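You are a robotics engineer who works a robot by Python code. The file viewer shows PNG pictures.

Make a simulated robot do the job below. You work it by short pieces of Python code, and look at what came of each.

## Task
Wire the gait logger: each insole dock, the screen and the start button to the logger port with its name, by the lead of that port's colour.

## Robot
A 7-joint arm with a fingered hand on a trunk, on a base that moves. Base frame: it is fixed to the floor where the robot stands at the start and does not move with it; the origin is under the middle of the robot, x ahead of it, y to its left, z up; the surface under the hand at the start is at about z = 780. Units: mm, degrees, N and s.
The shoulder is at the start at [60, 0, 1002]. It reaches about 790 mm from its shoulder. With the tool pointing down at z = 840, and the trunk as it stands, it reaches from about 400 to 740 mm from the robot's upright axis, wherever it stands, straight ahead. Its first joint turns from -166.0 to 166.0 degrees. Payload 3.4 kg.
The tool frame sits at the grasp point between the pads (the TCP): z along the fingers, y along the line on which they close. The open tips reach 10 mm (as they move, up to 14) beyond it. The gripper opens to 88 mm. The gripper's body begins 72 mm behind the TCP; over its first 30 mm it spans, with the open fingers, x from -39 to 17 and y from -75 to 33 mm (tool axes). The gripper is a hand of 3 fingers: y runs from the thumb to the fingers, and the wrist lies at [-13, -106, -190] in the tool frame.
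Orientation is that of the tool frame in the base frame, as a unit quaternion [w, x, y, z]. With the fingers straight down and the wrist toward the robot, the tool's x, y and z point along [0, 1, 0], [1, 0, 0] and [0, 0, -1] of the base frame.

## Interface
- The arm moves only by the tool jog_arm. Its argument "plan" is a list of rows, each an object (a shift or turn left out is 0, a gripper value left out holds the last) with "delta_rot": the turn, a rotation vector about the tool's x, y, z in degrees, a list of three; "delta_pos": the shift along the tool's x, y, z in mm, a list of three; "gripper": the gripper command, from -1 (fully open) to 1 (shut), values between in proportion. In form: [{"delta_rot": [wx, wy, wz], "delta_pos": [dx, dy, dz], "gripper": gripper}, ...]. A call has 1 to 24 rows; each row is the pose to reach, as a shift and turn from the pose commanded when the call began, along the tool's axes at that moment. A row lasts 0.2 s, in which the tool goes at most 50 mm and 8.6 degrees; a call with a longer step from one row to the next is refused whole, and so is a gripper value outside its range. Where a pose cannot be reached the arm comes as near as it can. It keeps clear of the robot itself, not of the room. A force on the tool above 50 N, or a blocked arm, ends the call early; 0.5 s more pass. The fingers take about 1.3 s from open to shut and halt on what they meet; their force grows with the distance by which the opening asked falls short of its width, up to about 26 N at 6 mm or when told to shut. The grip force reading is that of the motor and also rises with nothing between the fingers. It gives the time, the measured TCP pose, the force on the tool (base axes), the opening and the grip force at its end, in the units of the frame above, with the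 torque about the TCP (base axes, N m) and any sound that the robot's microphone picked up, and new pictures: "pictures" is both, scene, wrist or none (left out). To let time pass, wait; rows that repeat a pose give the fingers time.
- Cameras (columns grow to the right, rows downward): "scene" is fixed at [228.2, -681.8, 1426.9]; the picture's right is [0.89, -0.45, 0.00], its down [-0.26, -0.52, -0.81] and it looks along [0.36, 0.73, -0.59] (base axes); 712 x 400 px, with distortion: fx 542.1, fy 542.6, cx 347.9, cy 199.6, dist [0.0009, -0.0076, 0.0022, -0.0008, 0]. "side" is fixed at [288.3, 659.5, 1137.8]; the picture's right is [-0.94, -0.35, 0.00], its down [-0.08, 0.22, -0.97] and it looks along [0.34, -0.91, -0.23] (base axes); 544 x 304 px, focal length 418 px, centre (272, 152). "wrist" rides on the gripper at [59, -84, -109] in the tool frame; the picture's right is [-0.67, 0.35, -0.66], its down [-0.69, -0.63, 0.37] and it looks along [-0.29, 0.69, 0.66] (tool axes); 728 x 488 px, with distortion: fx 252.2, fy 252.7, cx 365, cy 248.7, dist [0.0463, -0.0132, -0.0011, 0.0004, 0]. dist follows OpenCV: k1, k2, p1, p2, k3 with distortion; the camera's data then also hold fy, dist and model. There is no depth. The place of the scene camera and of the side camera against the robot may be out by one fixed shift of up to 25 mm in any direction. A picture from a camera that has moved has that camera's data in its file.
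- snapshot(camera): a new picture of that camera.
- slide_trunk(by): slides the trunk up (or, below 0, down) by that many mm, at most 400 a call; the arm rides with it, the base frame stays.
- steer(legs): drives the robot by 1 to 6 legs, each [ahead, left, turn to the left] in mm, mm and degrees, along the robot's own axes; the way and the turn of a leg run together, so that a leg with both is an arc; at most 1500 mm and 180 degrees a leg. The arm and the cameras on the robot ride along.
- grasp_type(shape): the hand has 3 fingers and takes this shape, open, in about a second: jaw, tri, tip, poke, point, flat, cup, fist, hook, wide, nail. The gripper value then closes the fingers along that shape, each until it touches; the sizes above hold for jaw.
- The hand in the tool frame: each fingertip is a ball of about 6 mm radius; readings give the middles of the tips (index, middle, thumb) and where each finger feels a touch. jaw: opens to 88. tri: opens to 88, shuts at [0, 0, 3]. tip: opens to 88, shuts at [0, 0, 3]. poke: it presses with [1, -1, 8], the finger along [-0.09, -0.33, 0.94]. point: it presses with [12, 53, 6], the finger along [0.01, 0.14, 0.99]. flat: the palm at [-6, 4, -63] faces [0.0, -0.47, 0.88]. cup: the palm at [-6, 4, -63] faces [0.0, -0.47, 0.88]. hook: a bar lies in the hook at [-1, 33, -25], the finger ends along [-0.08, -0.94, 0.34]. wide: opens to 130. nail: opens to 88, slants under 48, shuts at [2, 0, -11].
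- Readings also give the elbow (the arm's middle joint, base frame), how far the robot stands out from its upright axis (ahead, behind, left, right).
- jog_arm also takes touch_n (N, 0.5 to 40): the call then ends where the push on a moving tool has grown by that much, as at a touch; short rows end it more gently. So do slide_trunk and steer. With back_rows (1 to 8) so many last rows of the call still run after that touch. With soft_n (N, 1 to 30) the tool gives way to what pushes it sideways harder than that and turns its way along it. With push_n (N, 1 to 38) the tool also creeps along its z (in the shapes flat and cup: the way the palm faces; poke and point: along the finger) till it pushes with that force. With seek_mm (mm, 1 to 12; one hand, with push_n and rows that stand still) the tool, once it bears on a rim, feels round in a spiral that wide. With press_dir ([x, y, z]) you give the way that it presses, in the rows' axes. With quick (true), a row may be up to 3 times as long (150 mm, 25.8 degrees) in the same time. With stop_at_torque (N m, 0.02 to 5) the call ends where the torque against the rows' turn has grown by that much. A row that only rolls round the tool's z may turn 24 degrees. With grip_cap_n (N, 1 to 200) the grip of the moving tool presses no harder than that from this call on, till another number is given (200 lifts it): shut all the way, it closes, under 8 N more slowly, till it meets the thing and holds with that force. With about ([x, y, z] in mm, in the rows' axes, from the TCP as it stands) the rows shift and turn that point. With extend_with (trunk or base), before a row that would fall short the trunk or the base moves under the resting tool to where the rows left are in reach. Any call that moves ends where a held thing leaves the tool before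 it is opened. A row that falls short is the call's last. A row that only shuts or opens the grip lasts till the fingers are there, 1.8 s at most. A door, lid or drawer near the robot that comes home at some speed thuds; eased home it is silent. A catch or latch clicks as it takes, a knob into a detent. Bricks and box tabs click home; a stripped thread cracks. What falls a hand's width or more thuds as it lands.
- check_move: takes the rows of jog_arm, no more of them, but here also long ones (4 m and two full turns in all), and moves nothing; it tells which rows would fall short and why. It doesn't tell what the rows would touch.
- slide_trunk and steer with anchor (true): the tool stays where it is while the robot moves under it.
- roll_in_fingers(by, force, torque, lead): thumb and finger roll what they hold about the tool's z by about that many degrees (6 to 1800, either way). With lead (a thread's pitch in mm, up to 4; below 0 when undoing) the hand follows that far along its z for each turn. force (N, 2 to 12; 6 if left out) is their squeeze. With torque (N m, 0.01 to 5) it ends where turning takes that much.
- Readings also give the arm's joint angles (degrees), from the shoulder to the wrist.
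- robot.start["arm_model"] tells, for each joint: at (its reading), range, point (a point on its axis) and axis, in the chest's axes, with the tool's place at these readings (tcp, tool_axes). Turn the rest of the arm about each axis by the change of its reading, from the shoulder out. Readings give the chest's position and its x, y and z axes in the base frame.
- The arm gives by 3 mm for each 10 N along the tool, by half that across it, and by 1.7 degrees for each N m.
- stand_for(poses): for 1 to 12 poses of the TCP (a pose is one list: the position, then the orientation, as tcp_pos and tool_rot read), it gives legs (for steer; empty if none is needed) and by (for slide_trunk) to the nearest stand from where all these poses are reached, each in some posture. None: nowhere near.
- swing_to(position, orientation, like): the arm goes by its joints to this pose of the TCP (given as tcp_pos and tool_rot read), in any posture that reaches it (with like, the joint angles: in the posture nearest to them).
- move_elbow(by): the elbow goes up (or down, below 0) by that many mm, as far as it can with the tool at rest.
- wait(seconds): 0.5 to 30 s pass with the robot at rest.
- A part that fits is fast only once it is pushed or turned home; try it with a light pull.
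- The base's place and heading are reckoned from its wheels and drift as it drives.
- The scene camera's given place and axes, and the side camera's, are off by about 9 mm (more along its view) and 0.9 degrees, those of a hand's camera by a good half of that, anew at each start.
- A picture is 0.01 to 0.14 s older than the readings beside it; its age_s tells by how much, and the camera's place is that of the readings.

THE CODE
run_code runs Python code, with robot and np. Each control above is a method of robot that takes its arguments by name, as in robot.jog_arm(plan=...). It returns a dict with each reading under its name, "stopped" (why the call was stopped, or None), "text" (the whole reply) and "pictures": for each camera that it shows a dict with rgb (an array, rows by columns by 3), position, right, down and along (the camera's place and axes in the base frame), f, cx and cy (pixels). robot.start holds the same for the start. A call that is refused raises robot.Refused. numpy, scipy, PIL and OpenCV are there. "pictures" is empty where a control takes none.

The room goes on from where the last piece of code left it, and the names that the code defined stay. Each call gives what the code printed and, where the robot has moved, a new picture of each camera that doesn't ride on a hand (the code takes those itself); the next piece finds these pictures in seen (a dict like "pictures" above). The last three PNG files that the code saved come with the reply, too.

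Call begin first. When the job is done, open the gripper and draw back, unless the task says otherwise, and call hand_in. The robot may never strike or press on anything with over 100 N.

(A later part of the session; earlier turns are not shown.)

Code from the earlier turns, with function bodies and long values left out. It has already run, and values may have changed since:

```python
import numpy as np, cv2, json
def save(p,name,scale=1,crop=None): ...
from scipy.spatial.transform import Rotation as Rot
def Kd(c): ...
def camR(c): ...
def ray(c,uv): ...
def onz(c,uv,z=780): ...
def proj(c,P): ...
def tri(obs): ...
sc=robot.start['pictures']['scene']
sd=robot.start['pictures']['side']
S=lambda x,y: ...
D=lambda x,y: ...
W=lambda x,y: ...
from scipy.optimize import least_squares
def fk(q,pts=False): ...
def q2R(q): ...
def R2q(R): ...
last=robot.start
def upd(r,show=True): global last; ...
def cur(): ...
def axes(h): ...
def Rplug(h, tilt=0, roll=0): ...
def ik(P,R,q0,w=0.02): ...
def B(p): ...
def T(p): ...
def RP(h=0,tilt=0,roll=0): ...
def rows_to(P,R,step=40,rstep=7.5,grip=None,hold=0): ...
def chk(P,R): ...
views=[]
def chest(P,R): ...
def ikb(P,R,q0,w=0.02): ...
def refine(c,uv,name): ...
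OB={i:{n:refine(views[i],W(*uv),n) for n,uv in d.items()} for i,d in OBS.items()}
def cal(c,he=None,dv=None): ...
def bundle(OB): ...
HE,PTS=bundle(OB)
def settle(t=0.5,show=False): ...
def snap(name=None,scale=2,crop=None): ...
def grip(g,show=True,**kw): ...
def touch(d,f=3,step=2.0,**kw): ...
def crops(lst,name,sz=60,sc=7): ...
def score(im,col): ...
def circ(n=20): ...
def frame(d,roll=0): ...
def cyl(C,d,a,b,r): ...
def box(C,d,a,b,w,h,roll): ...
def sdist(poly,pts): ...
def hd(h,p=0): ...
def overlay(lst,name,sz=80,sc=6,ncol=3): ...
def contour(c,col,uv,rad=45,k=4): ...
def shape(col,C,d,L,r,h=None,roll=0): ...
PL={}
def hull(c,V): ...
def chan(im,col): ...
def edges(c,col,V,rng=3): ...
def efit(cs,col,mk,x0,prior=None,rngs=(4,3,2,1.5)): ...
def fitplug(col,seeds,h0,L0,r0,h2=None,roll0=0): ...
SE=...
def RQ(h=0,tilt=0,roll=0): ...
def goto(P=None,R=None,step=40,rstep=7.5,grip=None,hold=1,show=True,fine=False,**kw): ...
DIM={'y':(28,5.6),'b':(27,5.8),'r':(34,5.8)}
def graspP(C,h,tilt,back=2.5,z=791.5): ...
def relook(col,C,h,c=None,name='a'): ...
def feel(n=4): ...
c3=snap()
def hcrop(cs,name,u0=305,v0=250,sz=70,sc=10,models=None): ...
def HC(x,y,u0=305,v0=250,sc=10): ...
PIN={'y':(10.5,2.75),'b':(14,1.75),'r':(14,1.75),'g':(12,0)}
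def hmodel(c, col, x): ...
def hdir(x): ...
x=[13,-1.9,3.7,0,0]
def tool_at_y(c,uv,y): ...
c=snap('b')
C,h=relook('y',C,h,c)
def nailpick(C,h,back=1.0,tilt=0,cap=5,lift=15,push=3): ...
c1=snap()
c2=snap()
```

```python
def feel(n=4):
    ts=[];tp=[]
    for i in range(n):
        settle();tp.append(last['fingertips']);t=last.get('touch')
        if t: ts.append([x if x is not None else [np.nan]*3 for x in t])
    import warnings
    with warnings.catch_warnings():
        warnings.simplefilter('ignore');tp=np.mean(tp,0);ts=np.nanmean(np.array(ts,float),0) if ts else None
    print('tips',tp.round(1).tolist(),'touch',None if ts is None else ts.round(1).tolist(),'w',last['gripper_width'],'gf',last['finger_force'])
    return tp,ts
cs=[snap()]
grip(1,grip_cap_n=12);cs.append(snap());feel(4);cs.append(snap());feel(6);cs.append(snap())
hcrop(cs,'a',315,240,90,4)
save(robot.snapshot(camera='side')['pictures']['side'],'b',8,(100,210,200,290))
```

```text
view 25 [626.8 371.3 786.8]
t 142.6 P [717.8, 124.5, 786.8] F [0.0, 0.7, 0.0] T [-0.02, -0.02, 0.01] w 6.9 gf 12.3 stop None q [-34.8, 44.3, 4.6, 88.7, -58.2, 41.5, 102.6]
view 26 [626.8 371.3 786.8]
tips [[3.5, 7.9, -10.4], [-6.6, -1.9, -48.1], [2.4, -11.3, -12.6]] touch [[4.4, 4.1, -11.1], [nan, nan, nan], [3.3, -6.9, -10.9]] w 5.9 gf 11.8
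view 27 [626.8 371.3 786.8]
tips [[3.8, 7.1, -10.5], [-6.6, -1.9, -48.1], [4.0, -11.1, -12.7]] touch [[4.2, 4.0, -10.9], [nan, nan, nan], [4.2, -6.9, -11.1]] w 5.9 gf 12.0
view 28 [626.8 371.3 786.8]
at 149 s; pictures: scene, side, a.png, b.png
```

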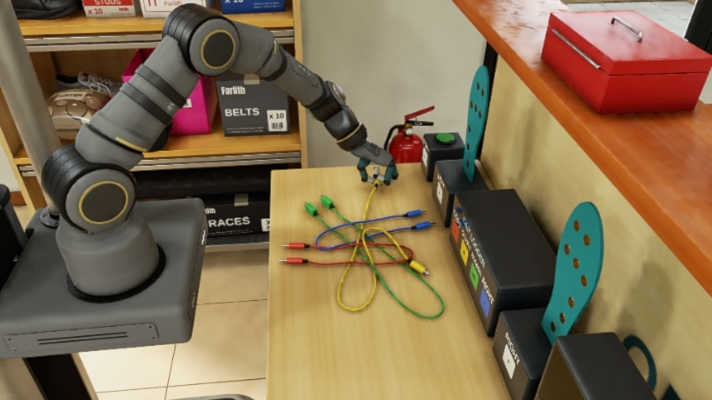

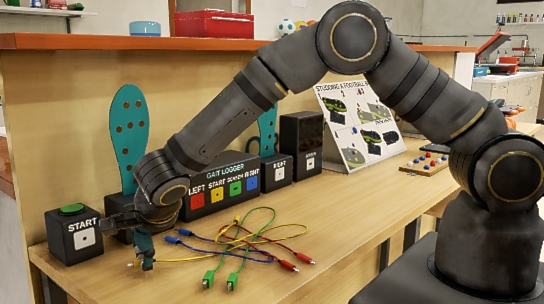

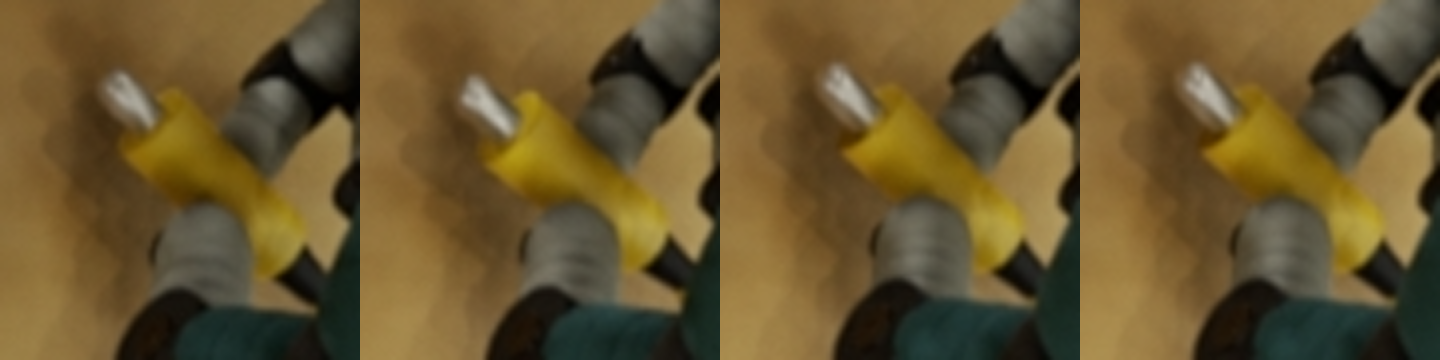

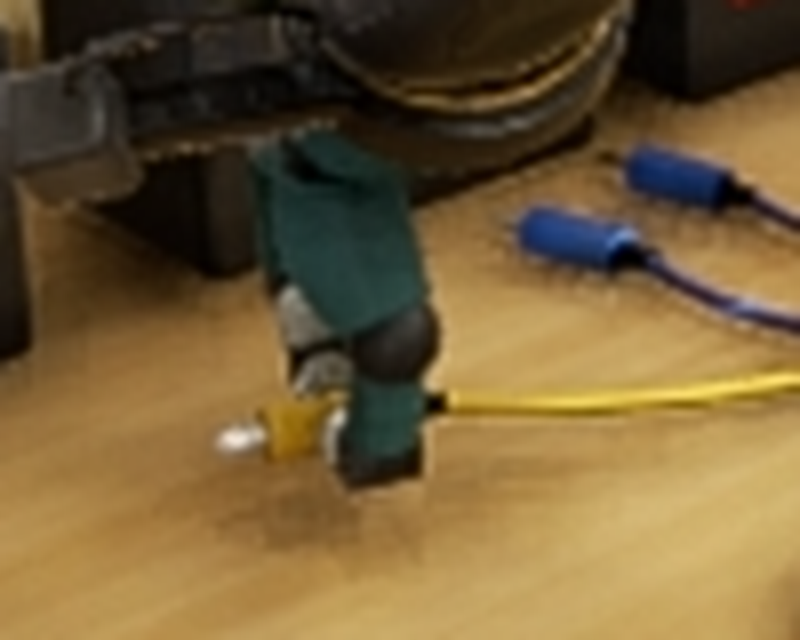

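```python
for n in PTS: PTS[n]=PTS[n]
def blob(c,uv,kind,rad=2.5):
    im=c['rgb'].astype(float);u,v=uv
    g=-im.max(2) if kind=='hole' else im[...,0]-0.3*im[...,2]
    for it in range(5):
        k=int(rad)+2;ys,xs=np.mgrid[int(round(v))-k:int(round(v))+k+1,int(round(u))-k:int(round(u))+k+1]
        m=((xs-u)**2+(ys-v)**2)<=rad**2;a=g[ys,xs];bg=np.percentile(a[m],30);w=np.clip(a-bg-0.15*(a[m].max()-bg),0,None)*m
        u,v=(w*xs).sum()/w.sum(),(w*ys).sum()/w.sum()
    return np.array([u,v])
W3=lambda x,y:np.array([x/3-1/3,y/3-1/3])
so=dict(START=D(218,433),LEFT=D(484,346),Lred=D(670,285),Lyel=D(749,258),Lgrn=D(822,234),Lblu=D(889,211),RIGHT=D(999,176),L1=W3(407,541),L2=W3(388,503),L3=W3(375,453),L4=W3(357,387),L5=W3(390,376),L6=W3(424,370),L7=W3(379,315),L8=W3(414,311),R1=W3(799,442),R2=W3(808,409),R3=W3(812,370),R4=W3(784,320),R5=W3(803,318),R6=W3(821,320),R8=W3(807,272))
co=dict(START=S(660,148),LEFT=S(718,291),Lred=S(781,443),Lyel=S(816,530),Lgrn=S(856,626),Lblu=S(899,732),RIGHT=S(995,965),L1=S(831,173),L2=S(833,105),L3=S(839,35),R1=S(1172,826),R2=S(1210,791),R3=S(1245,728),R4=S(1228,517),R5=S(1264,573),R6=S(1296,641),R8=S(1308,479))
def fitcam(c,ob):
    ob2={}
    for n,uv in ob.items():
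        dot=n[1].isdigit();b=blob(c,uv,'dot' if dot else 'hole',4 if dot else 2)
        ob2[n]=b if np.linalg.norm(b-uv)<0.7 else uv
    X=np.array([PTS[n] for n in ob2]);U=np.array(list(ob2.values()))
    s=least_squares(lambda x:np.r_[((proj(cal(c,x),X)-U)/0.25).ravel(),x[:3]/25,x[3:]/1.5],np.zeros(6),loss='soft_l1')
    print(s.x,dict(zip(ob2,(proj(cal(c,s.x),X)-U).round(1).tolist())));return s.x
HSD=fitcam(sd,so);HSC=fitcam(sc,co)
o,v=ray(cal(sd,HSD),D(1122,135));print(T(o+v*(826.6-o[2])/v[2]),T(tri([(cal(sd,HSD),D(1122,135)),(cal(views[4]),OB[4]['SCREEN'])])[0]))
def snap3():
    c=snap();c['side']=cal(robot.snapshot(camera='side')['pictures']['side'],HSD);c['scene']=cal(robot.snapshot(camera='scene')['pictures']['scene'],HSC);return c
c=snap3()
def body(c,col,x):
    F=c['P']+c['R']@np.array(x[:3]);d=c['R']@hdir(x);L,r=DIM[col];return cyl(F,d,-L,0,r)
x,m=efit([cal(c)],'y',lambda x:body(c,'y',x),[17,-1.4,-11,0,0],prior=lambda x:np.r_[(x[1]-(x[0]-4)*np.tan(np.radians(x[3]))+1.45)*5,x[3]/10])
print(x,m)
overlay([(cc,hmodel(c,'y',x),c['P']+c['R']@x[:3]) for cc in(cal(c),c['side'],c['scene'])],'a',70,7)
print(chk(PTS['START']-B([16,0,11]),RQ(0,0)))
```

```text
[ -5.7 -15.1  -4.9  -0.2   0.8  -0.3] {'START': [-0.1, -0.1], 'LEFT': [0.1, -0.1], 'Lred': [0.0, -0.0], 'Lyel': [-0.1, 0.1], 'Lgrn': [-0.1, 0.1], 'Lblu': [-0.8, 0.6], 'RIGHT': [-0.0, 0.2], 'L1': [0.1, 0.1], 'L2': [0.2, -0.0], 'L3': [0.3, -0.0], 'L4': [-0.2, 0.1], 'L5': [0.2, -0.3], 'L6': [0.0, 0.2], 'L7': [-0.1, -0.2], 'L8': [-0.0, 0.2], 'R1': [0.5, 0.2], 'R2': [0.2, -0.2], 'R3': [0.3, 0.1], 'R4': [-0.1, -0.2], 'R5': [-0.1, -0.4], 'R6': [-0.2, -0.0], 'R8': [-0.2, -0.3]}
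[ -0.5 -13.4  -9.6  -0.4   0.7  -0.1] {'START': [-0.5, -0.4], 'LEFT': [0.0, 0.1], 'Lred': [0.3, -0.1], 'Lyel': [-0.1, -0.1], 'Lgrn': [0.1, -0.2], 'Lblu': [1.0, 0.5], 'RIGHT': [0.4, 0.6], 'L1': [-0.3, 0.7], 'L2': [0.1, 0.3], 'L3': [0.2, -0.3], 'R1': [-1.0, -0.2], 'R2': [-0.7, -0.1], 'R3': [-0.1, 1.0], 'R4': [-0.0, 0.2], 'R5': [0.1, -0.1], 'R6': [-0.3, -0.1], 'R8': [1.3, -0.1]}
[ 731.  -257.3  826.6] [ 725.2 -250.1  828.5]
view 29 [626.8 371.3 786.8]
[ 16.1  -3.3 -12.1  -8.7  -9.5] 0.32808797252529587
would fall short: row 2, 3 (row 2: the arm is stretched; short by 16.0 mm and 10.0 degrees; no clear posture reaches the last pose from here; it does with the base 141.0 mm ahead and 141.0 to the left; with extend_with the robot looks for a place from which the rows are in reach)
fingertips at the last pose, as now bent (base frame): [[823.0, 134.0, 828.0], [816.0, 147.0, 866.0], [829.0, 151.0, 829.0]]
at 150 s; pictures: scene, side, a.png
```

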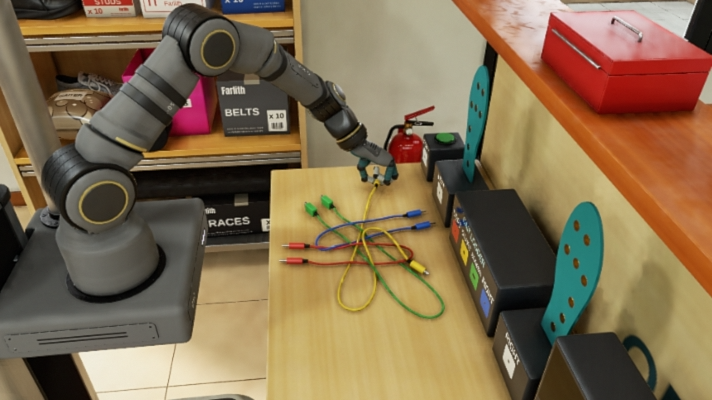

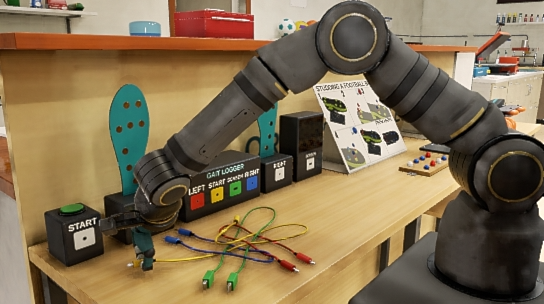

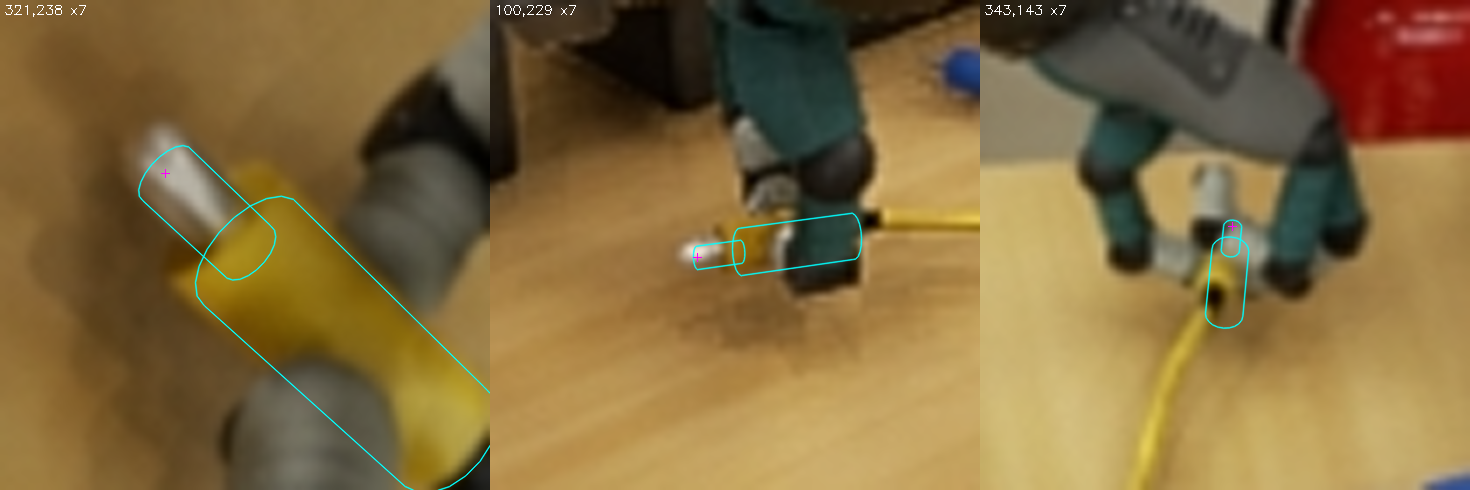

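```python
def chan(im,col):
    im=im.astype(float);r,g,b=im[...,0],im[...,1],im[...,2];s=r+g+b+10
    if col=='y': return -np.minimum(b-0.2*(r+g),0)*np.clip((r+g)/120,0,1)/np.maximum(r+g,150)*300
    if col=='r': return np.maximum(r-1.5*g,0)/np.maximum(s,120)*200
    if col=='b': return np.maximum(b-r+0.1*s,0)/np.maximum(s,120)*200
    if col=='g': return np.maximum(g-r+0.03*s,0)/np.maximum(s,120)*200
c=views[22];cc=cal(c)
mk=lambda x:cyl(np.array([x[0],x[1],787.1]),hd(x[2]),-x[3]/2,x[3]/2,x[4])
x,m=efit([cc],'y',mk,[C[0],C[1],h,28,5.6]);print(T([x[0],x[1],0]),x[2:],m)
F=np.array([x[0],x[1],787.1])+hd(x[2])*x[3]/2
o=[(cc,[mk(x),cyl(F,hd(x[2]),0,10,2.75)],F)]
c=views[29];cc=cal(c)
DIM['y']=(x[3],x[4])
x,m=efit([cc],'y',lambda x:body(c,'y',x),[18,-1.4,-11,0,-5],prior=lambda x:np.r_[(x[1]-(x[0]-4)*np.tan(np.radians(x[3]))+1.45)*5,x[3]/10]);print(x,m)
o.append((cc,hmodel(c,'y',x),c['P']+c['R']@[6,0,-11]))
d=dict(cc);d['rgb']=np.repeat(np.clip(chan(cc['rgb'],'y')*4,0,255).astype(np.uint8)[...,None],3,2);o.append((d,hmodel(c,'y',x),c['P']+c['R']@[6,0,-11]))
overlay(o,'a',72,8)
```

```text
[625.9 376.7   0. ] [68.9 27.   6.7] 0.20234583108634752
[ 18.3  -2.1 -10.   -3.   -5. ] 0.35344448352401514
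at 150 s; pictures: a.png
```

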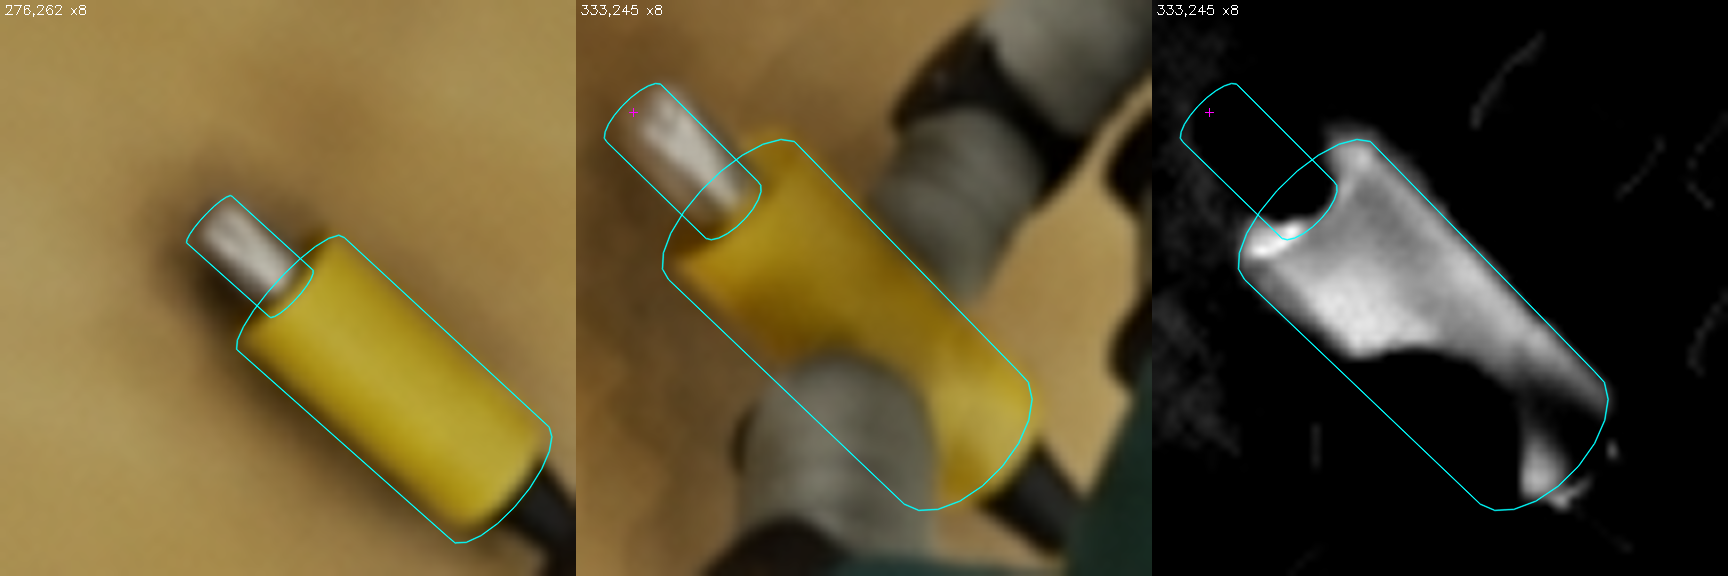

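```python
DIM['y']=(27,5.6);PIN['y']=(10,2.75)
PTS['SCREEN']=B([730.5,-255,826.6])
PT0={n:p.copy() for n,p in PTS.items()}
ODO=np.zeros(3)
def odo(X,o=None):
    o=ODO if o is None else o;c0=B([732,100,0]);Rz=Rot.from_euler('z',o[2],degrees=True).as_matrix()
    return (np.array(X)-c0)@Rz.T+c0+B([o[0],o[1],0])
def fixcam(c,he):
    d=cal(c,he);Rz=Rot.from_euler('z',ODO[2],degrees=True).as_matrix();d['position']=odo(d['position'])
    for k in('right','down','along'): d[k]=Rz@d[k]
    return d
def snap3():
    c=snap();c['side']=fixcam(robot.snapshot(camera='side')['pictures']['side'],HSD);c['scene']=fixcam(robot.snapshot(camera='scene')['pictures']['scene'],HSC);return c
def marks(c,name,scale=2):
    cc=cal(c);im=cv2.resize(c['rgb'],None,fx=scale,fy=scale,interpolation=cv2.INTER_CUBIC);out={}
    for n,X in PTS.items():
        if (X-cc['position'])@cc['along']<0.45*np.linalg.norm(X-cc['position']): continue
        u=proj(cc,X)[0]
        if 0<u[0]<728 and 0<u[1]<488:
            out[n]=u;cv2.drawMarker(im,tuple(np.round((u+.5)*scale-.5).astype(int)),(255,0,255),cv2.MARKER_CROSS,7,1)
    save(im,name);print({n:((u+.5)*2-.5).round(0).tolist() for n,u in out.items()});return out
r=upd(robot.steer(legs=[[0,190,0]],anchor=True));print(r['text'])
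c=snap3();marks(c,'a')
```

```text
t 154.3 P [719.3, 126.9, 789.7] F [-0.1, 0.2, -0.5] T [0.01, -0.04, 0.02] w 5.9 gf 11.4 stop None q [-23.7, 30.6, -10.2, 113.8, -72.6, 17.1, 105.1]
time_s: 154.3
tcp_pos: [719.3, 126.9, 789.7]
tool_rot: [0.001, 0.914, 0.406, 0.003]
ft_force: [-0.1, 0.2, -0.5]
torque: [0.01, -0.04, 0.02]
gripper_width: 5.9
finger_force: 11.4
shape: nail
fingertips: [[3.8, 7.1, -10.5], [-6.6, -1.9, -48.1], [4.0, -11.1, -12.7]]
touch: [[3.9, 3.4, -10.4], -, [3.2, -7.8, -10.6]]
joint angles: [-23.7, 30.6, -10.2, 113.8, -72.6, 17.1, 105.1]
elbow: [423.2, 227.0, 1208.3]
trunk travel left (down, up): [-475.0, 115.0]
robot x, y, heading: [205.3, 246.5, -20.6]
stands out: [568.0, 274.0, 274.0, 267.0]
chest position: [206.2, 247.1, 1001.8]
chest axes: [[0.9364, -0.3511, 0.0002], [0.3511, 0.9364, -0.0007], [0.0001, 0.0007, 1.0]]
view 30 [627.3 374.2 789.7]
{'L1': [1074.0, 252.0], 'L2': [1154.0, 170.0], 'L3': [1286.0, 64.0], 'LEFT': [942.0, 415.0], 'Lblu': [1160.0, 608.0], 'Lgrn': [1133.0, 584.0], 'Lred': [1057.0, 516.0], 'Lyel': [1098.0, 553.0], 'R1': [1290.0, 577.0], 'R2': [1347.0, 571.0], 'R3': [1417.0, 560.0], 'RIGHT': [1207.0, 649.0], 'START': [713.0, 205.0], 'SCREEN': [1251.0, 688.0]}
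at 155 s; pictures: scene, side, a.png
```

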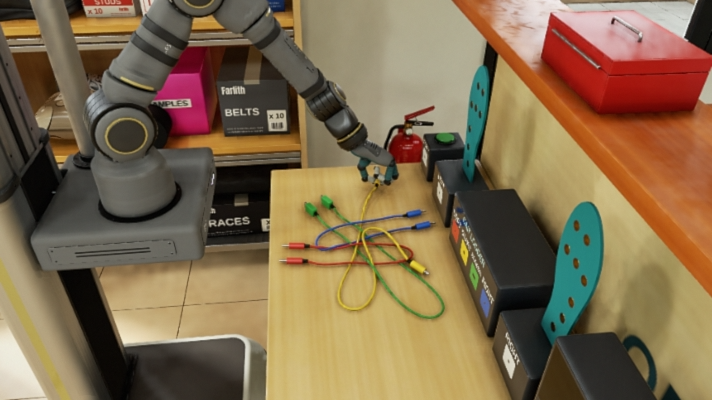

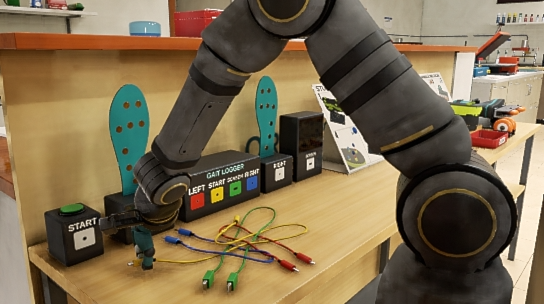

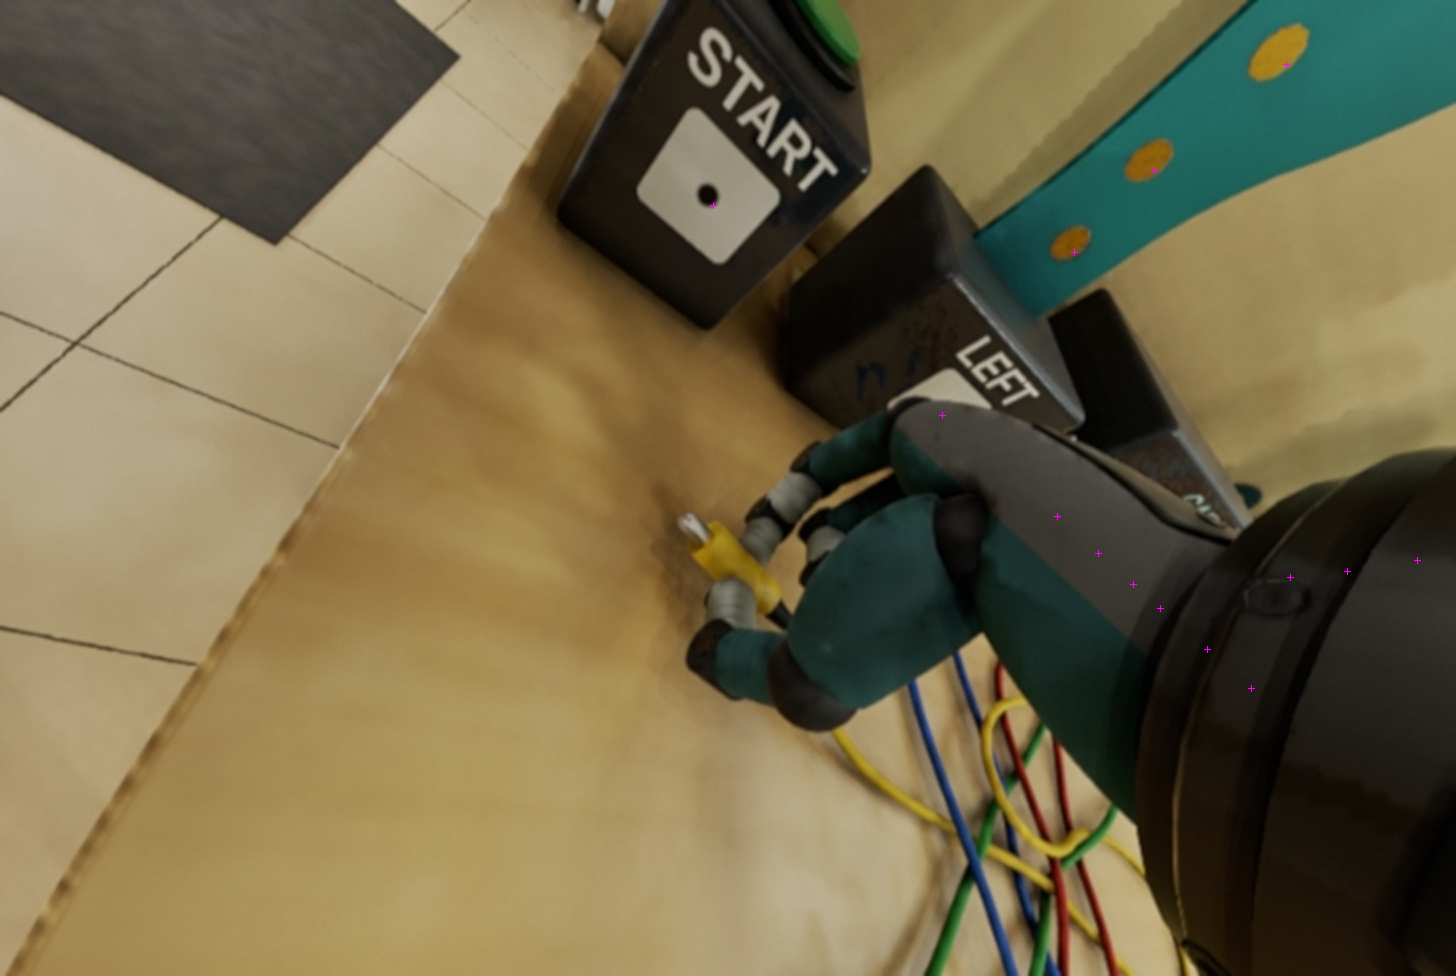

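```python
REG=[]
def register(add=None,reset=False):
    global ODO,REG
    if reset: REG=[]
    if add:
        i,d=add
        for n,uv in d.items(): REG.append((i,n,refine(views[i],W(*uv),n)))
    f=lambda o:np.r_[np.concatenate([proj(cal(views[i]),odo(PT0[n],o))[0]-uv for i,n,uv in REG])/0.4,o[2]/0.6]
    s=least_squares(f,ODO);ODO=s.x
    for n in PT0: PTS[n]=odo(PT0[n])
    print('ODO',ODO.round(2).tolist(),'res',(s.fun[:-1]*.4).round(1).tolist())
register((30,dict(START=(708,195),L1=(1071,243),L2=(1149,160),L3=(1279,52))),True)
goto(cur()[0]+[0,0,15],step=8)
goto(B([640,410,815]),RQ(35,0),step=10,rstep=4)
c=snap()
goto(B([655,424,815]),RQ(0,0),step=10,rstep=4)
feel(3);c2=snap3();marks(c,'a',2);marks(c2,'b',2)
x=[18,-1.5,-11,0,-5]
overlay([(cc,hmodel(c2,'y',x),c2['P']+c2['R']@[8,0,-11]) for cc in(cal(c2),c2['side'],c2['scene'])],'c',70,8)
```

```text
ODO [4.86, 2.37, 0.43] res [-0.2, -0.1, -1.2, 0.1, -0.3, 0.2, -0.0, 0.5]
at [627.9 373.7 802.3] err 2.5 F [-0.3 -0.4 -0.3] w 5.9 q [-21.9, 28.2, -8.2, 114.1, -68.9, 18.7, 100.2] z 1001.8
at [638.6 410.2 816. ] err 1.7 F [ 0.1 -0.4  0.2] w 5.9 q [-27.2, 38.1, -3.5, 93.4, -46.0, 51.2, 110.3] z 1001.8
view 31 [638.6 410.2 816.1]
at [656.1 424.6 814.8] err 1.2 F [ 0.2 -0.4 -0. ] w 5.8 q [-27.5, 56.7, -4.6, 60.4, -29.5, 81.2, 124.2] z 1001.8
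tips [[3.8, 7.1, -10.5], [-6.6, -1.9, -48.1], [2.8, -10.7, -11.8]] touch [[3.7, 4.2, -11.3], [nan, nan, nan], [3.1, -7.1, -10.8]] w 5.8 gf 12.1
view 32 [656.1 424.6 814.8]
{'L1': [913.0, 143.0], 'L2': [975.0, 57.0], 'LEFT': [834.0, 334.0], 'Lblu': [1001.0, 367.0], 'Lgrn': [983.0, 364.0], 'Lred': [928.0, 353.0], 'Lyel': [958.0, 359.0], 'R1': [1084.0, 295.0], 'R2': [1121.0, 276.0], 'R3': [1167.0, 251.0], 'R4': [1243.0, 195.0], 'R5': [1242.0, 204.0], 'R6': [1233.0, 217.0], 'R8': [1309.0, 166.0], 'RIGHT': [1032.0, 374.0], 'START': [601.0, 286.0], 'SCREEN': [1060.0, 379.0]}
{'LEFT': [724.0, 220.0], 'Lblu': [850.0, 123.0], 'Lgrn': [837.0, 134.0], 'Lred': [796.0, 166.0], 'Lyel': [819.0, 148.0], 'RIGHT': [873.0, 107.0], 'START': [529.0, 367.0], 'SCREEN': [892.0, 91.0]}
at 165 s; pictures: scene, side, a.png, b.png, c.png
```

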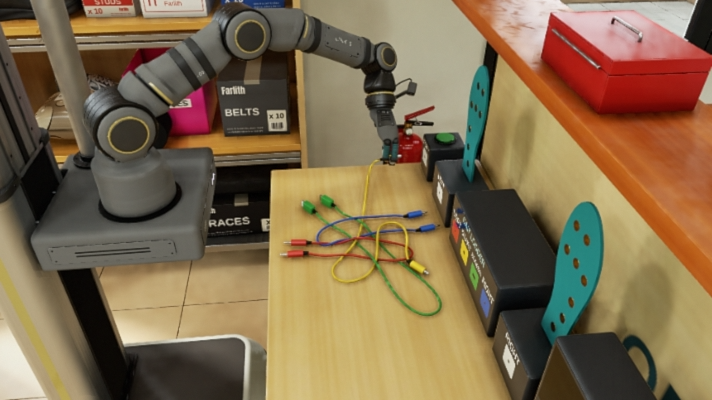

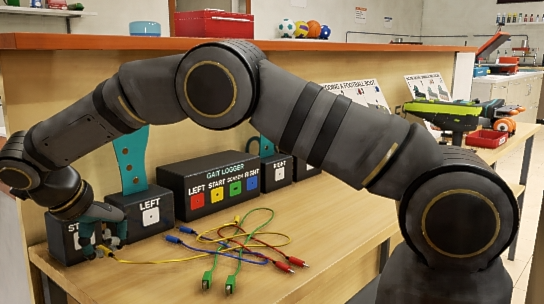

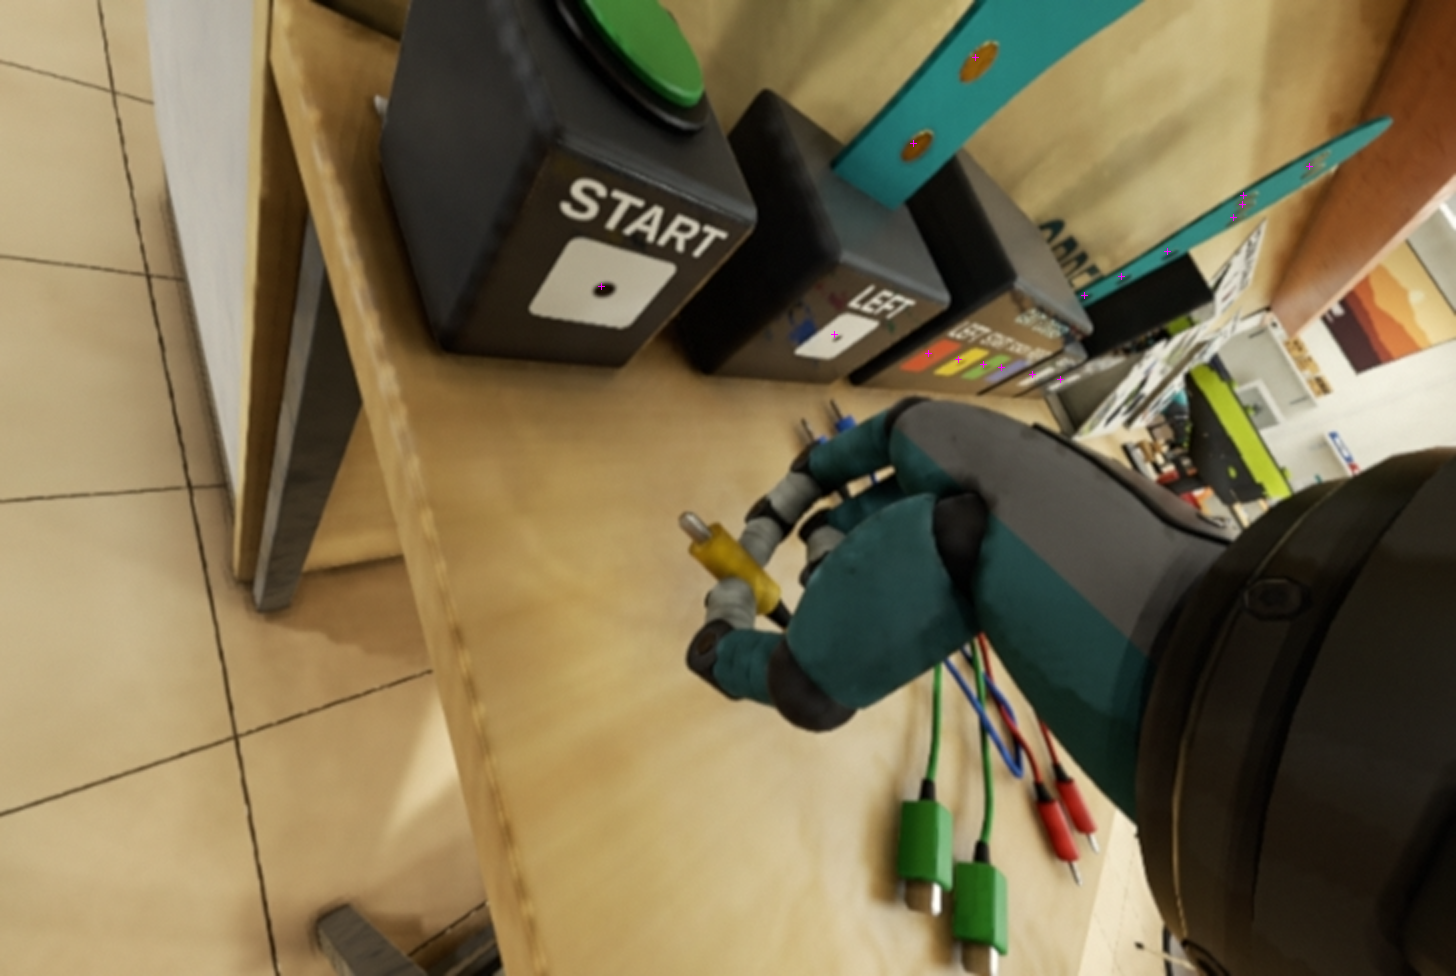

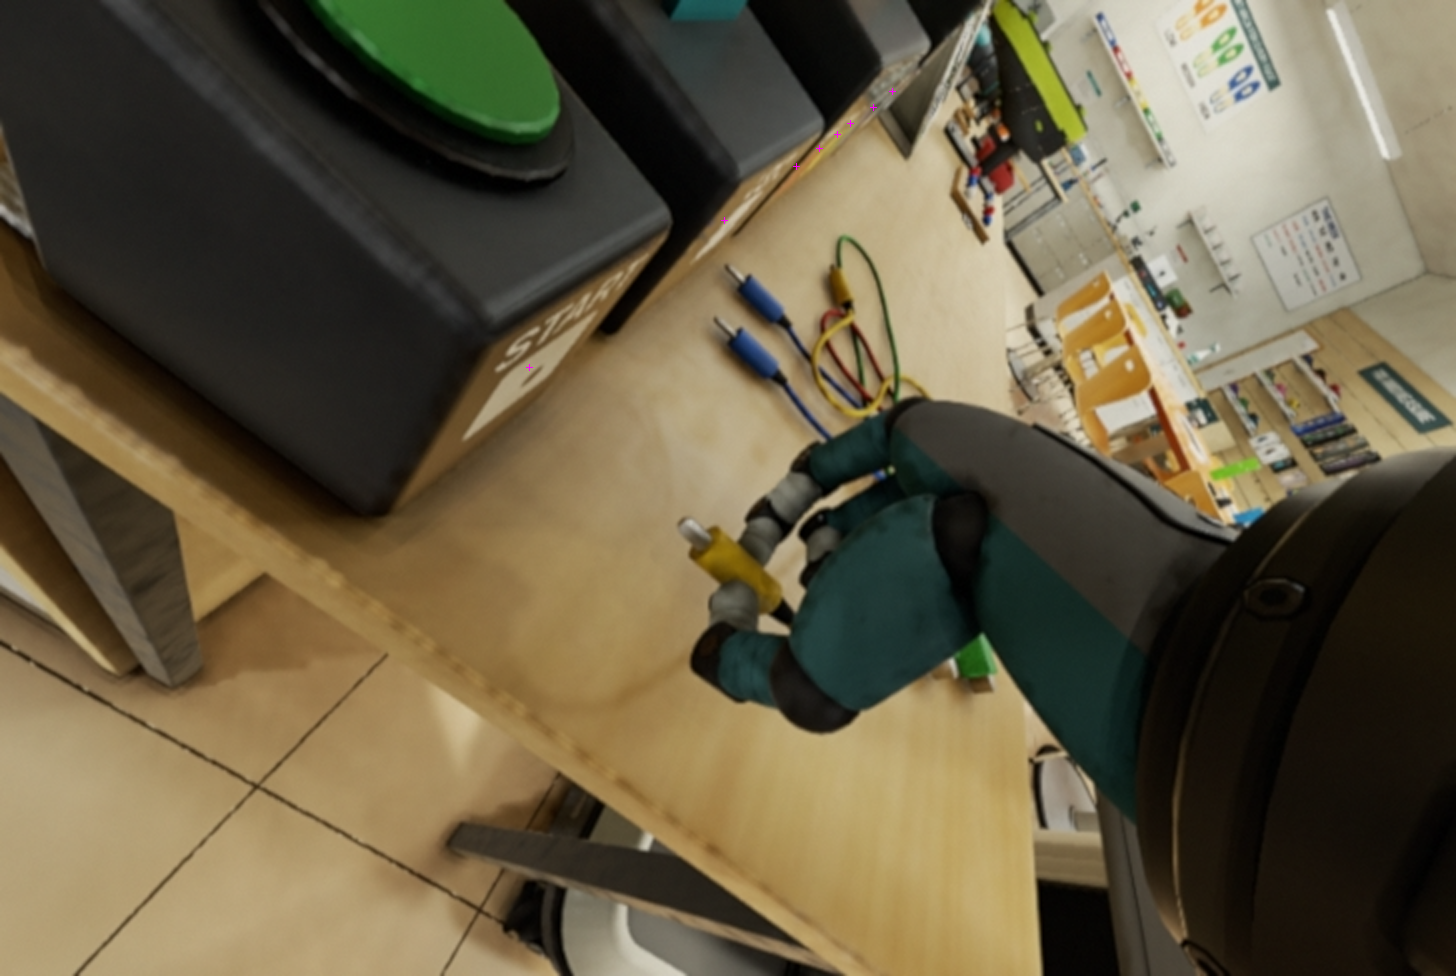

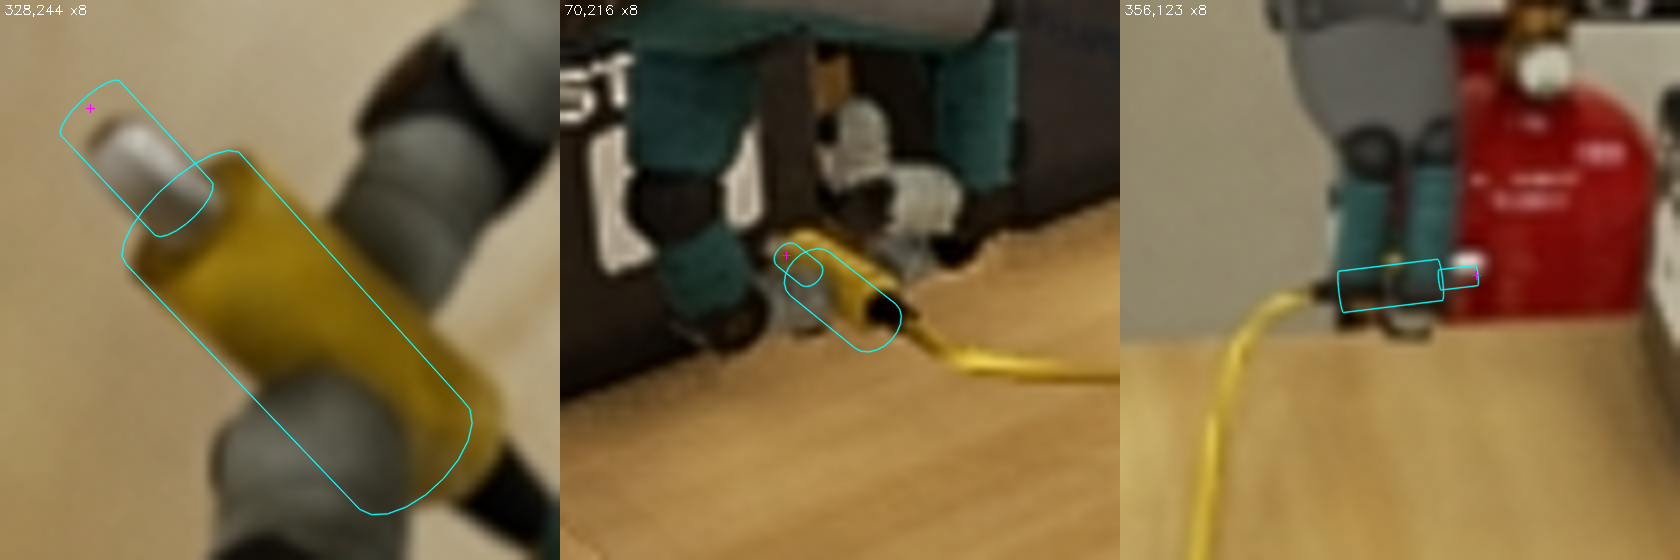

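```python
c=views[13];MR=c['R'].T@camR(c)   # camera axes in the tool frame
print(MR@HE[:3])
ZOFF=(MR@HE[:3])[2]+1.8
OB[22]={n:refine(views[22],W(*uv),n) for n,uv in dict(START=(663,294),L1=(988,325),L2=(1044,264),L3=(1140,189),L4=(1307,51),L5=(1344,100),L6=(1357,160)).items()}
OB[21]={n:W(*uv) for n,uv in dict(Lred=(214,553),Lyel=(438,406),Lgrn=(561,327)).items()}
def bundle(OB):
    names=sorted({n for d in OB.values() for n in d if sum(n in e for e in OB.values())>1})
    X0=np.array([tri([(views[i],d[n]) for i,d in OB.items() if n in d])[0] for n in names]);ids=list(OB)
    def f(x):
        he=x[:6];X=x[6:6+3*len(names)].reshape(-1,3);dv=x[6+3*len(names):].reshape(-1,6);res=[]
        for k,i in enumerate(ids):
            c=cal(views[i],he,dv[k]);ns=[n for n in OB[i] if n in names]
            res.append(((proj(c,X[[names.index(n) for n in ns]])-np.array([OB[i][n] for n in ns]))/0.3).ravel())
        return np.r_[np.concatenate(res),he[:3]/4,he[3:]/0.5,((MR@he[:3])[2]-ZOFF)/0.2,(dv[:,:3]/0.4).ravel(),(dv[:,3:]/0.08).ravel()]
    s=least_squares(f,np.r_[HE,X0.ravel(),np.zeros(6*len(ids))],loss='soft_l1')
    X=s.x[6:6+3*len(names)].reshape(-1,3)
    print('HE',s.x[:6].round(2).tolist(),MR@s.x[:3],'rms',np.sqrt(np.mean(s.fun**2)))
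    return s.x[:6],dict(zip(names,X))
HE,PTS=bundle(OB)
for n in('START','LEFT','Lred','Lyel','Lgrn','Lblu','RIGHT'): print(n,T(PTS[n]))
PTS['SCREEN']=B([730.5,-255,825])
PT0={n:p.copy() for n,p in PTS.items()}
HSD=fitcam(sd,so);HSC=fitcam(sc,co)
register((31,dict(START=(603,289),LEFT=(836,337),L1=(917,146),L2=(979,62))))
register((32,dict(START=(530,374))))
print(T(PTS['START']))
for n,args in SE.items():
    if n[0]=='b': pass
c=snap3()
def OV(x,y,u0,v0,sc=8,w=560): return np.array([(x%w+.5)/sc-.5+u0,(y%w+.5)/sc-.5+v0])
def fithand(c,col,kp,mid,x0=None,fixed=()):
    # kp: list of (s along the axis from the front face, pixel); mid: a point of the axis from the touches
    def f(x):
        d=hdir(x);r=[(proj(cal(c),c['P']+c['R']@(x[:3]+d*s))[0]-uv)/sg for s,uv,sg in kp]
        r+=[(proj(c[k],c['P']+c['R']@(x[:3]+d*s))[0]-uv)/0.7 for k,s,uv in fixed]
        m=x[:3]+d*(mid[0]-x[0])/d[0]-mid
        return np.r_[np.concatenate(r),m[1]/0.3,m[2]/0.7,x[3]/6,x[4]/10]
    s=least_squares(f,[16,mid[1],mid[2],0,0] if x0 is None else x0);x=s.x
    print('pose',x,'tip',x[:3]+hdir(x)*PIN[col][0],'res',s.fun);return x
kp=[(10,OV(108,135,328,244),.4),(0,OV(190,220,328,244),.4),(-27,OV(440,432,328,244),.8)]
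x=fithand(c2,'y',kp,np.array([3.4,-1.45,-11.05]))
overlay([(cc,hmodel(c,'y',x),c['P']+c['R']@[8,0,-11]) for cc in(cal(c),c['side'],c['scene'])],'c',70,8)
```

```text
[ 3.  -5.8 -5. ]
HE [-1.93, -0.06, -6.74, -0.05, -0.25, 0.42] [ 3.3 -5.3 -3.2] rms 0.5322988125616239
START [734.3 422.2 825.4]
LEFT [734.1 287.1 825.2]
Lred [733.6 169.2 825. ]
Lyel [733.2 111.1 825. ]
Lgrn [732.6  52.8 825. ]
Lblu [733.6  -5.1 823.7]
RIGHT [ 731.7 -113.6  824.6]
[ -6.6 -13.1  -3.6  -0.2   0.8  -0.2] {'START': [0.0, -0.1], 'LEFT': [0.1, -0.1], 'Lred': [-0.1, 0.1], 'Lyel': [-0.1, 0.1], 'Lgrn': [-0.0, 0.1], 'Lblu': [-0.8, 0.6], 'RIGHT': [-0.0, 0.2], 'L1': [0.2, 0.1], 'L2': [0.0, -0.0], 'L3': [0.2, 0.1], 'L4': [-0.2, 0.0], 'L5': [0.1, -0.3], 'L6': [-0.0, 0.3], 'L7': [-0.1, -0.2], 'L8': [0.0, 0.1], 'R1': [0.5, 0.2], 'R2': [0.2, -0.2], 'R3': [0.3, 0.1], 'R4': [-0.1, -0.2], 'R5': [-0.1, -0.4], 'R6': [-0.2, -0.1], 'R8': [-0.2, -0.3]}
[  1.  -12.1  -8.7  -0.4   0.7  -0.1] {'START': [-0.7, -0.4], 'LEFT': [0.0, 0.1], 'Lred': [0.4, -0.1], 'Lyel': [0.1, -0.1], 'Lgrn': [-0.1, -0.3], 'Lblu': [1.0, 0.5], 'RIGHT': [0.3, 0.5], 'L1': [-0.4, 0.6], 'L2': [0.1, 0.3], 'L3': [0.1, -0.2], 'R1': [-0.9, -0.1], 'R2': [-0.7, -0.1], 'R3': [-0.1, 1.0], 'R4': [-0.0, 0.2], 'R5': [0.1, -0.1], 'R6': [-0.2, -0.1], 'R8': [1.2, -0.2]}
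ODO [2.29, 2.72, 0.26] res [-0.7, 0.6, -0.4, 1.1, 0.2, 0.8, 0.8, 1.3, -0.8, 0.2, -1.0, -0.3, -1.0, -0.2, -1.3, -1.0]
ODO [2.01, 2.98, 0.24] res [-1.0, 0.4, -0.5, 1.0, 0.2, 0.7, 0.9, 1.1, -1.1, 0.4, -1.1, -0.2, -1.0, -0.1, -1.3, -0.9, 0.6, -0.7]
[735.  425.2 825.4]
view 33 [656.1 424.6 814.8]
pose [ 18.   -3.6 -12.5  -8.4  -7.5] tip [ 27.8  -5.1 -13.9] res [-2.2 -0.6  2.9  0.4 -1.   0.2 -0.1  0.7 -1.4 -0.8]
at 166 s; pictures: scene, side, c.png
```

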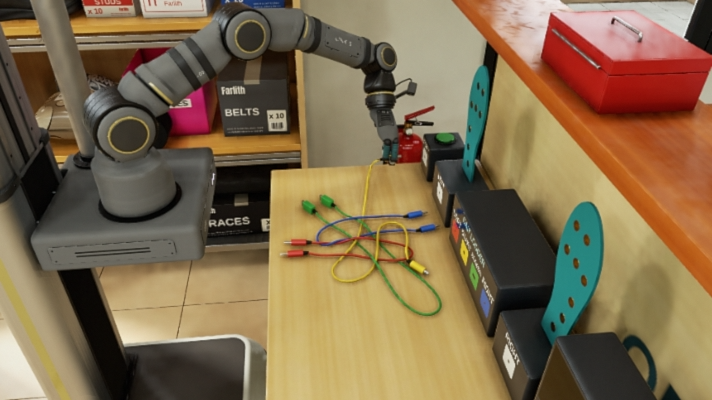

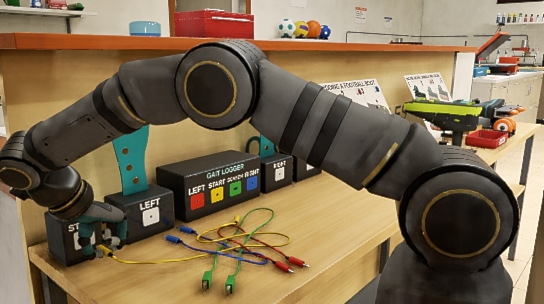

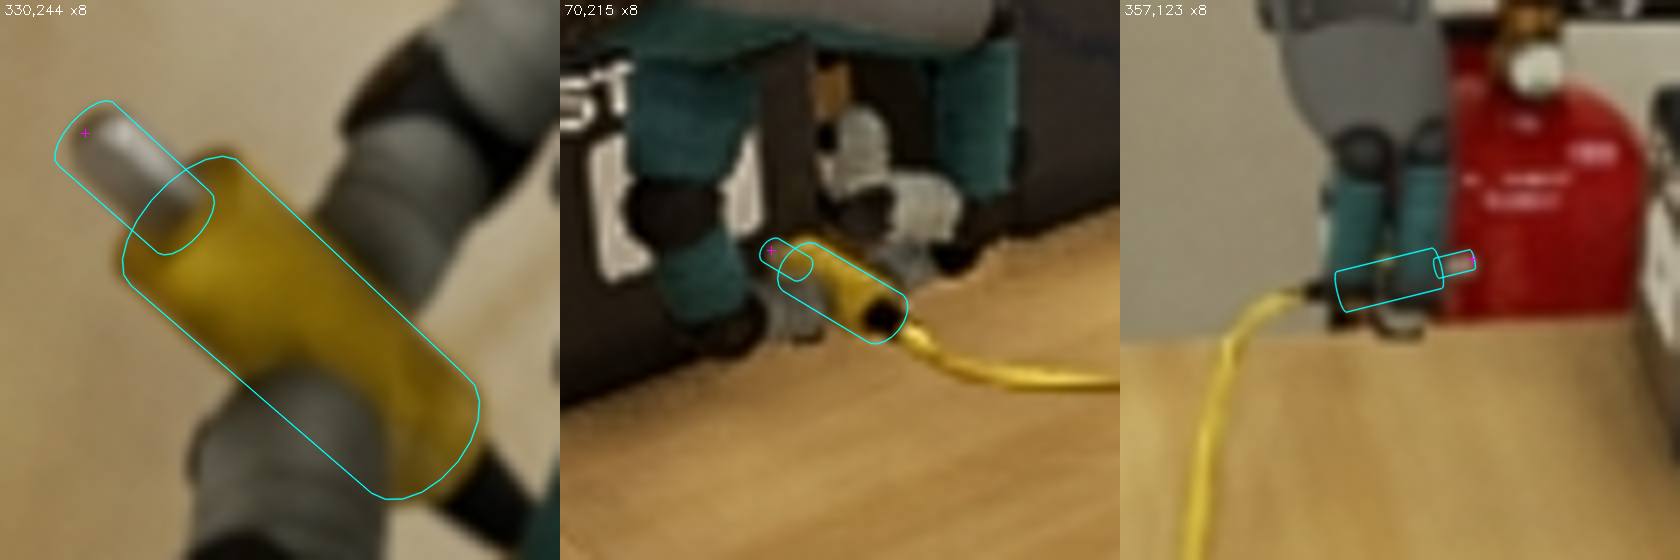

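```python
PT0['Lblu']=B([732.6,-5.3,824.9]);PTS['Lblu']=odo(PT0['Lblu'])
def Nrm(): return hd(ODO[2]-0.3)
def Ralign(x,k=1.0,kp=None):
    kp=k if kp is None else kp
    d=hdir([0,0,0,x[3]*k,x[4]*kp]);R0=RQ(ODO[2]-0.3,0)
    ax=np.cross(d,[1,0,0]);a=np.arcsin(np.linalg.norm(ax))
    return R0@Rot.from_rotvec(ax/(np.linalg.norm(ax)+1e-12)*a).as_matrix()
def tipT(x,col): return x[:3]+hdir(x)*PIN[col][0]
def tiperr(x,col,sock):
    P,R=cur();e=T(P+R@tipT(x,col)-PTS[sock]);d=T(R@hdir(x))
    print('tip-hole',e,'axis yaw,pitch',np.degrees([np.arctan2(d[1],d[0]),np.arcsin(d[2])]));return e
def nudge(d,n=1,hold=1,**kw):
    R0=cur()[1];dd=R0.T@B(d)
    rows=[{'delta_pos':(dd*(i+1)/n).tolist()} for i in range(n)];rows+=[rows[-1]]*hold
    r=upd(robot.jog_arm(plan=rows,**kw),False)
    if r['stopped']: print(r['stopped'])
    return r
def stage(x,col,sock,dist,R=None):
    R=cur()[1] if R is None else R
    goto(PTS[sock]-Nrm()*dist-R@tipT(x,col),R,step=8,rstep=3,show=False)
    for k in range(4):
        e=tiperr(x,col,sock)
        if np.hypot(e[1],e[2])<0.5: break
        nudge([0,-e[1]*0.8,-e[2]*0.8]);settle()
def show3(c,col,x,sock=None,name='c'):
    ex=[] if sock is None else [PTS[sock]]
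    overlay([(cc,hmodel(c,col,x)+ex,c['P']+c['R']@[10,0,-11]) for cc in(cal(c),c['side'],c['scene'])],name,70,8)
stage(x,'y','START',24,Ralign(x,1,0.7))
feel(2);c=snap3();show3(c,'y',x,'START')
```

```text
at [677.5 424.2 813.4] err 4.1 F [-0.5 -0.  -0.2] w 5.9 q [-23.6, 80.0, -4.5, 18.2, -26.3, 103.9, 116.6] z 1001.8
tip-hole [-28.3   0.6  -0.4] axis yaw,pitch [1.3 3.1]
tip-hole [-28.2   0.4   0. ] axis yaw,pitch [1.3 3.1]
tips [[3.8, 7.1, -10.5], [-6.6, -1.9, -48.1], [3.8, -10.8, -12.2]] touch [[3.8, 3.4, -11.0], [nan, nan, nan], [3.8, -7.2, -11.4]] w 5.9 gf 11.6
view 34 [677.6 424.  813.8]
at 170 s; pictures: scene, side, c.png
```

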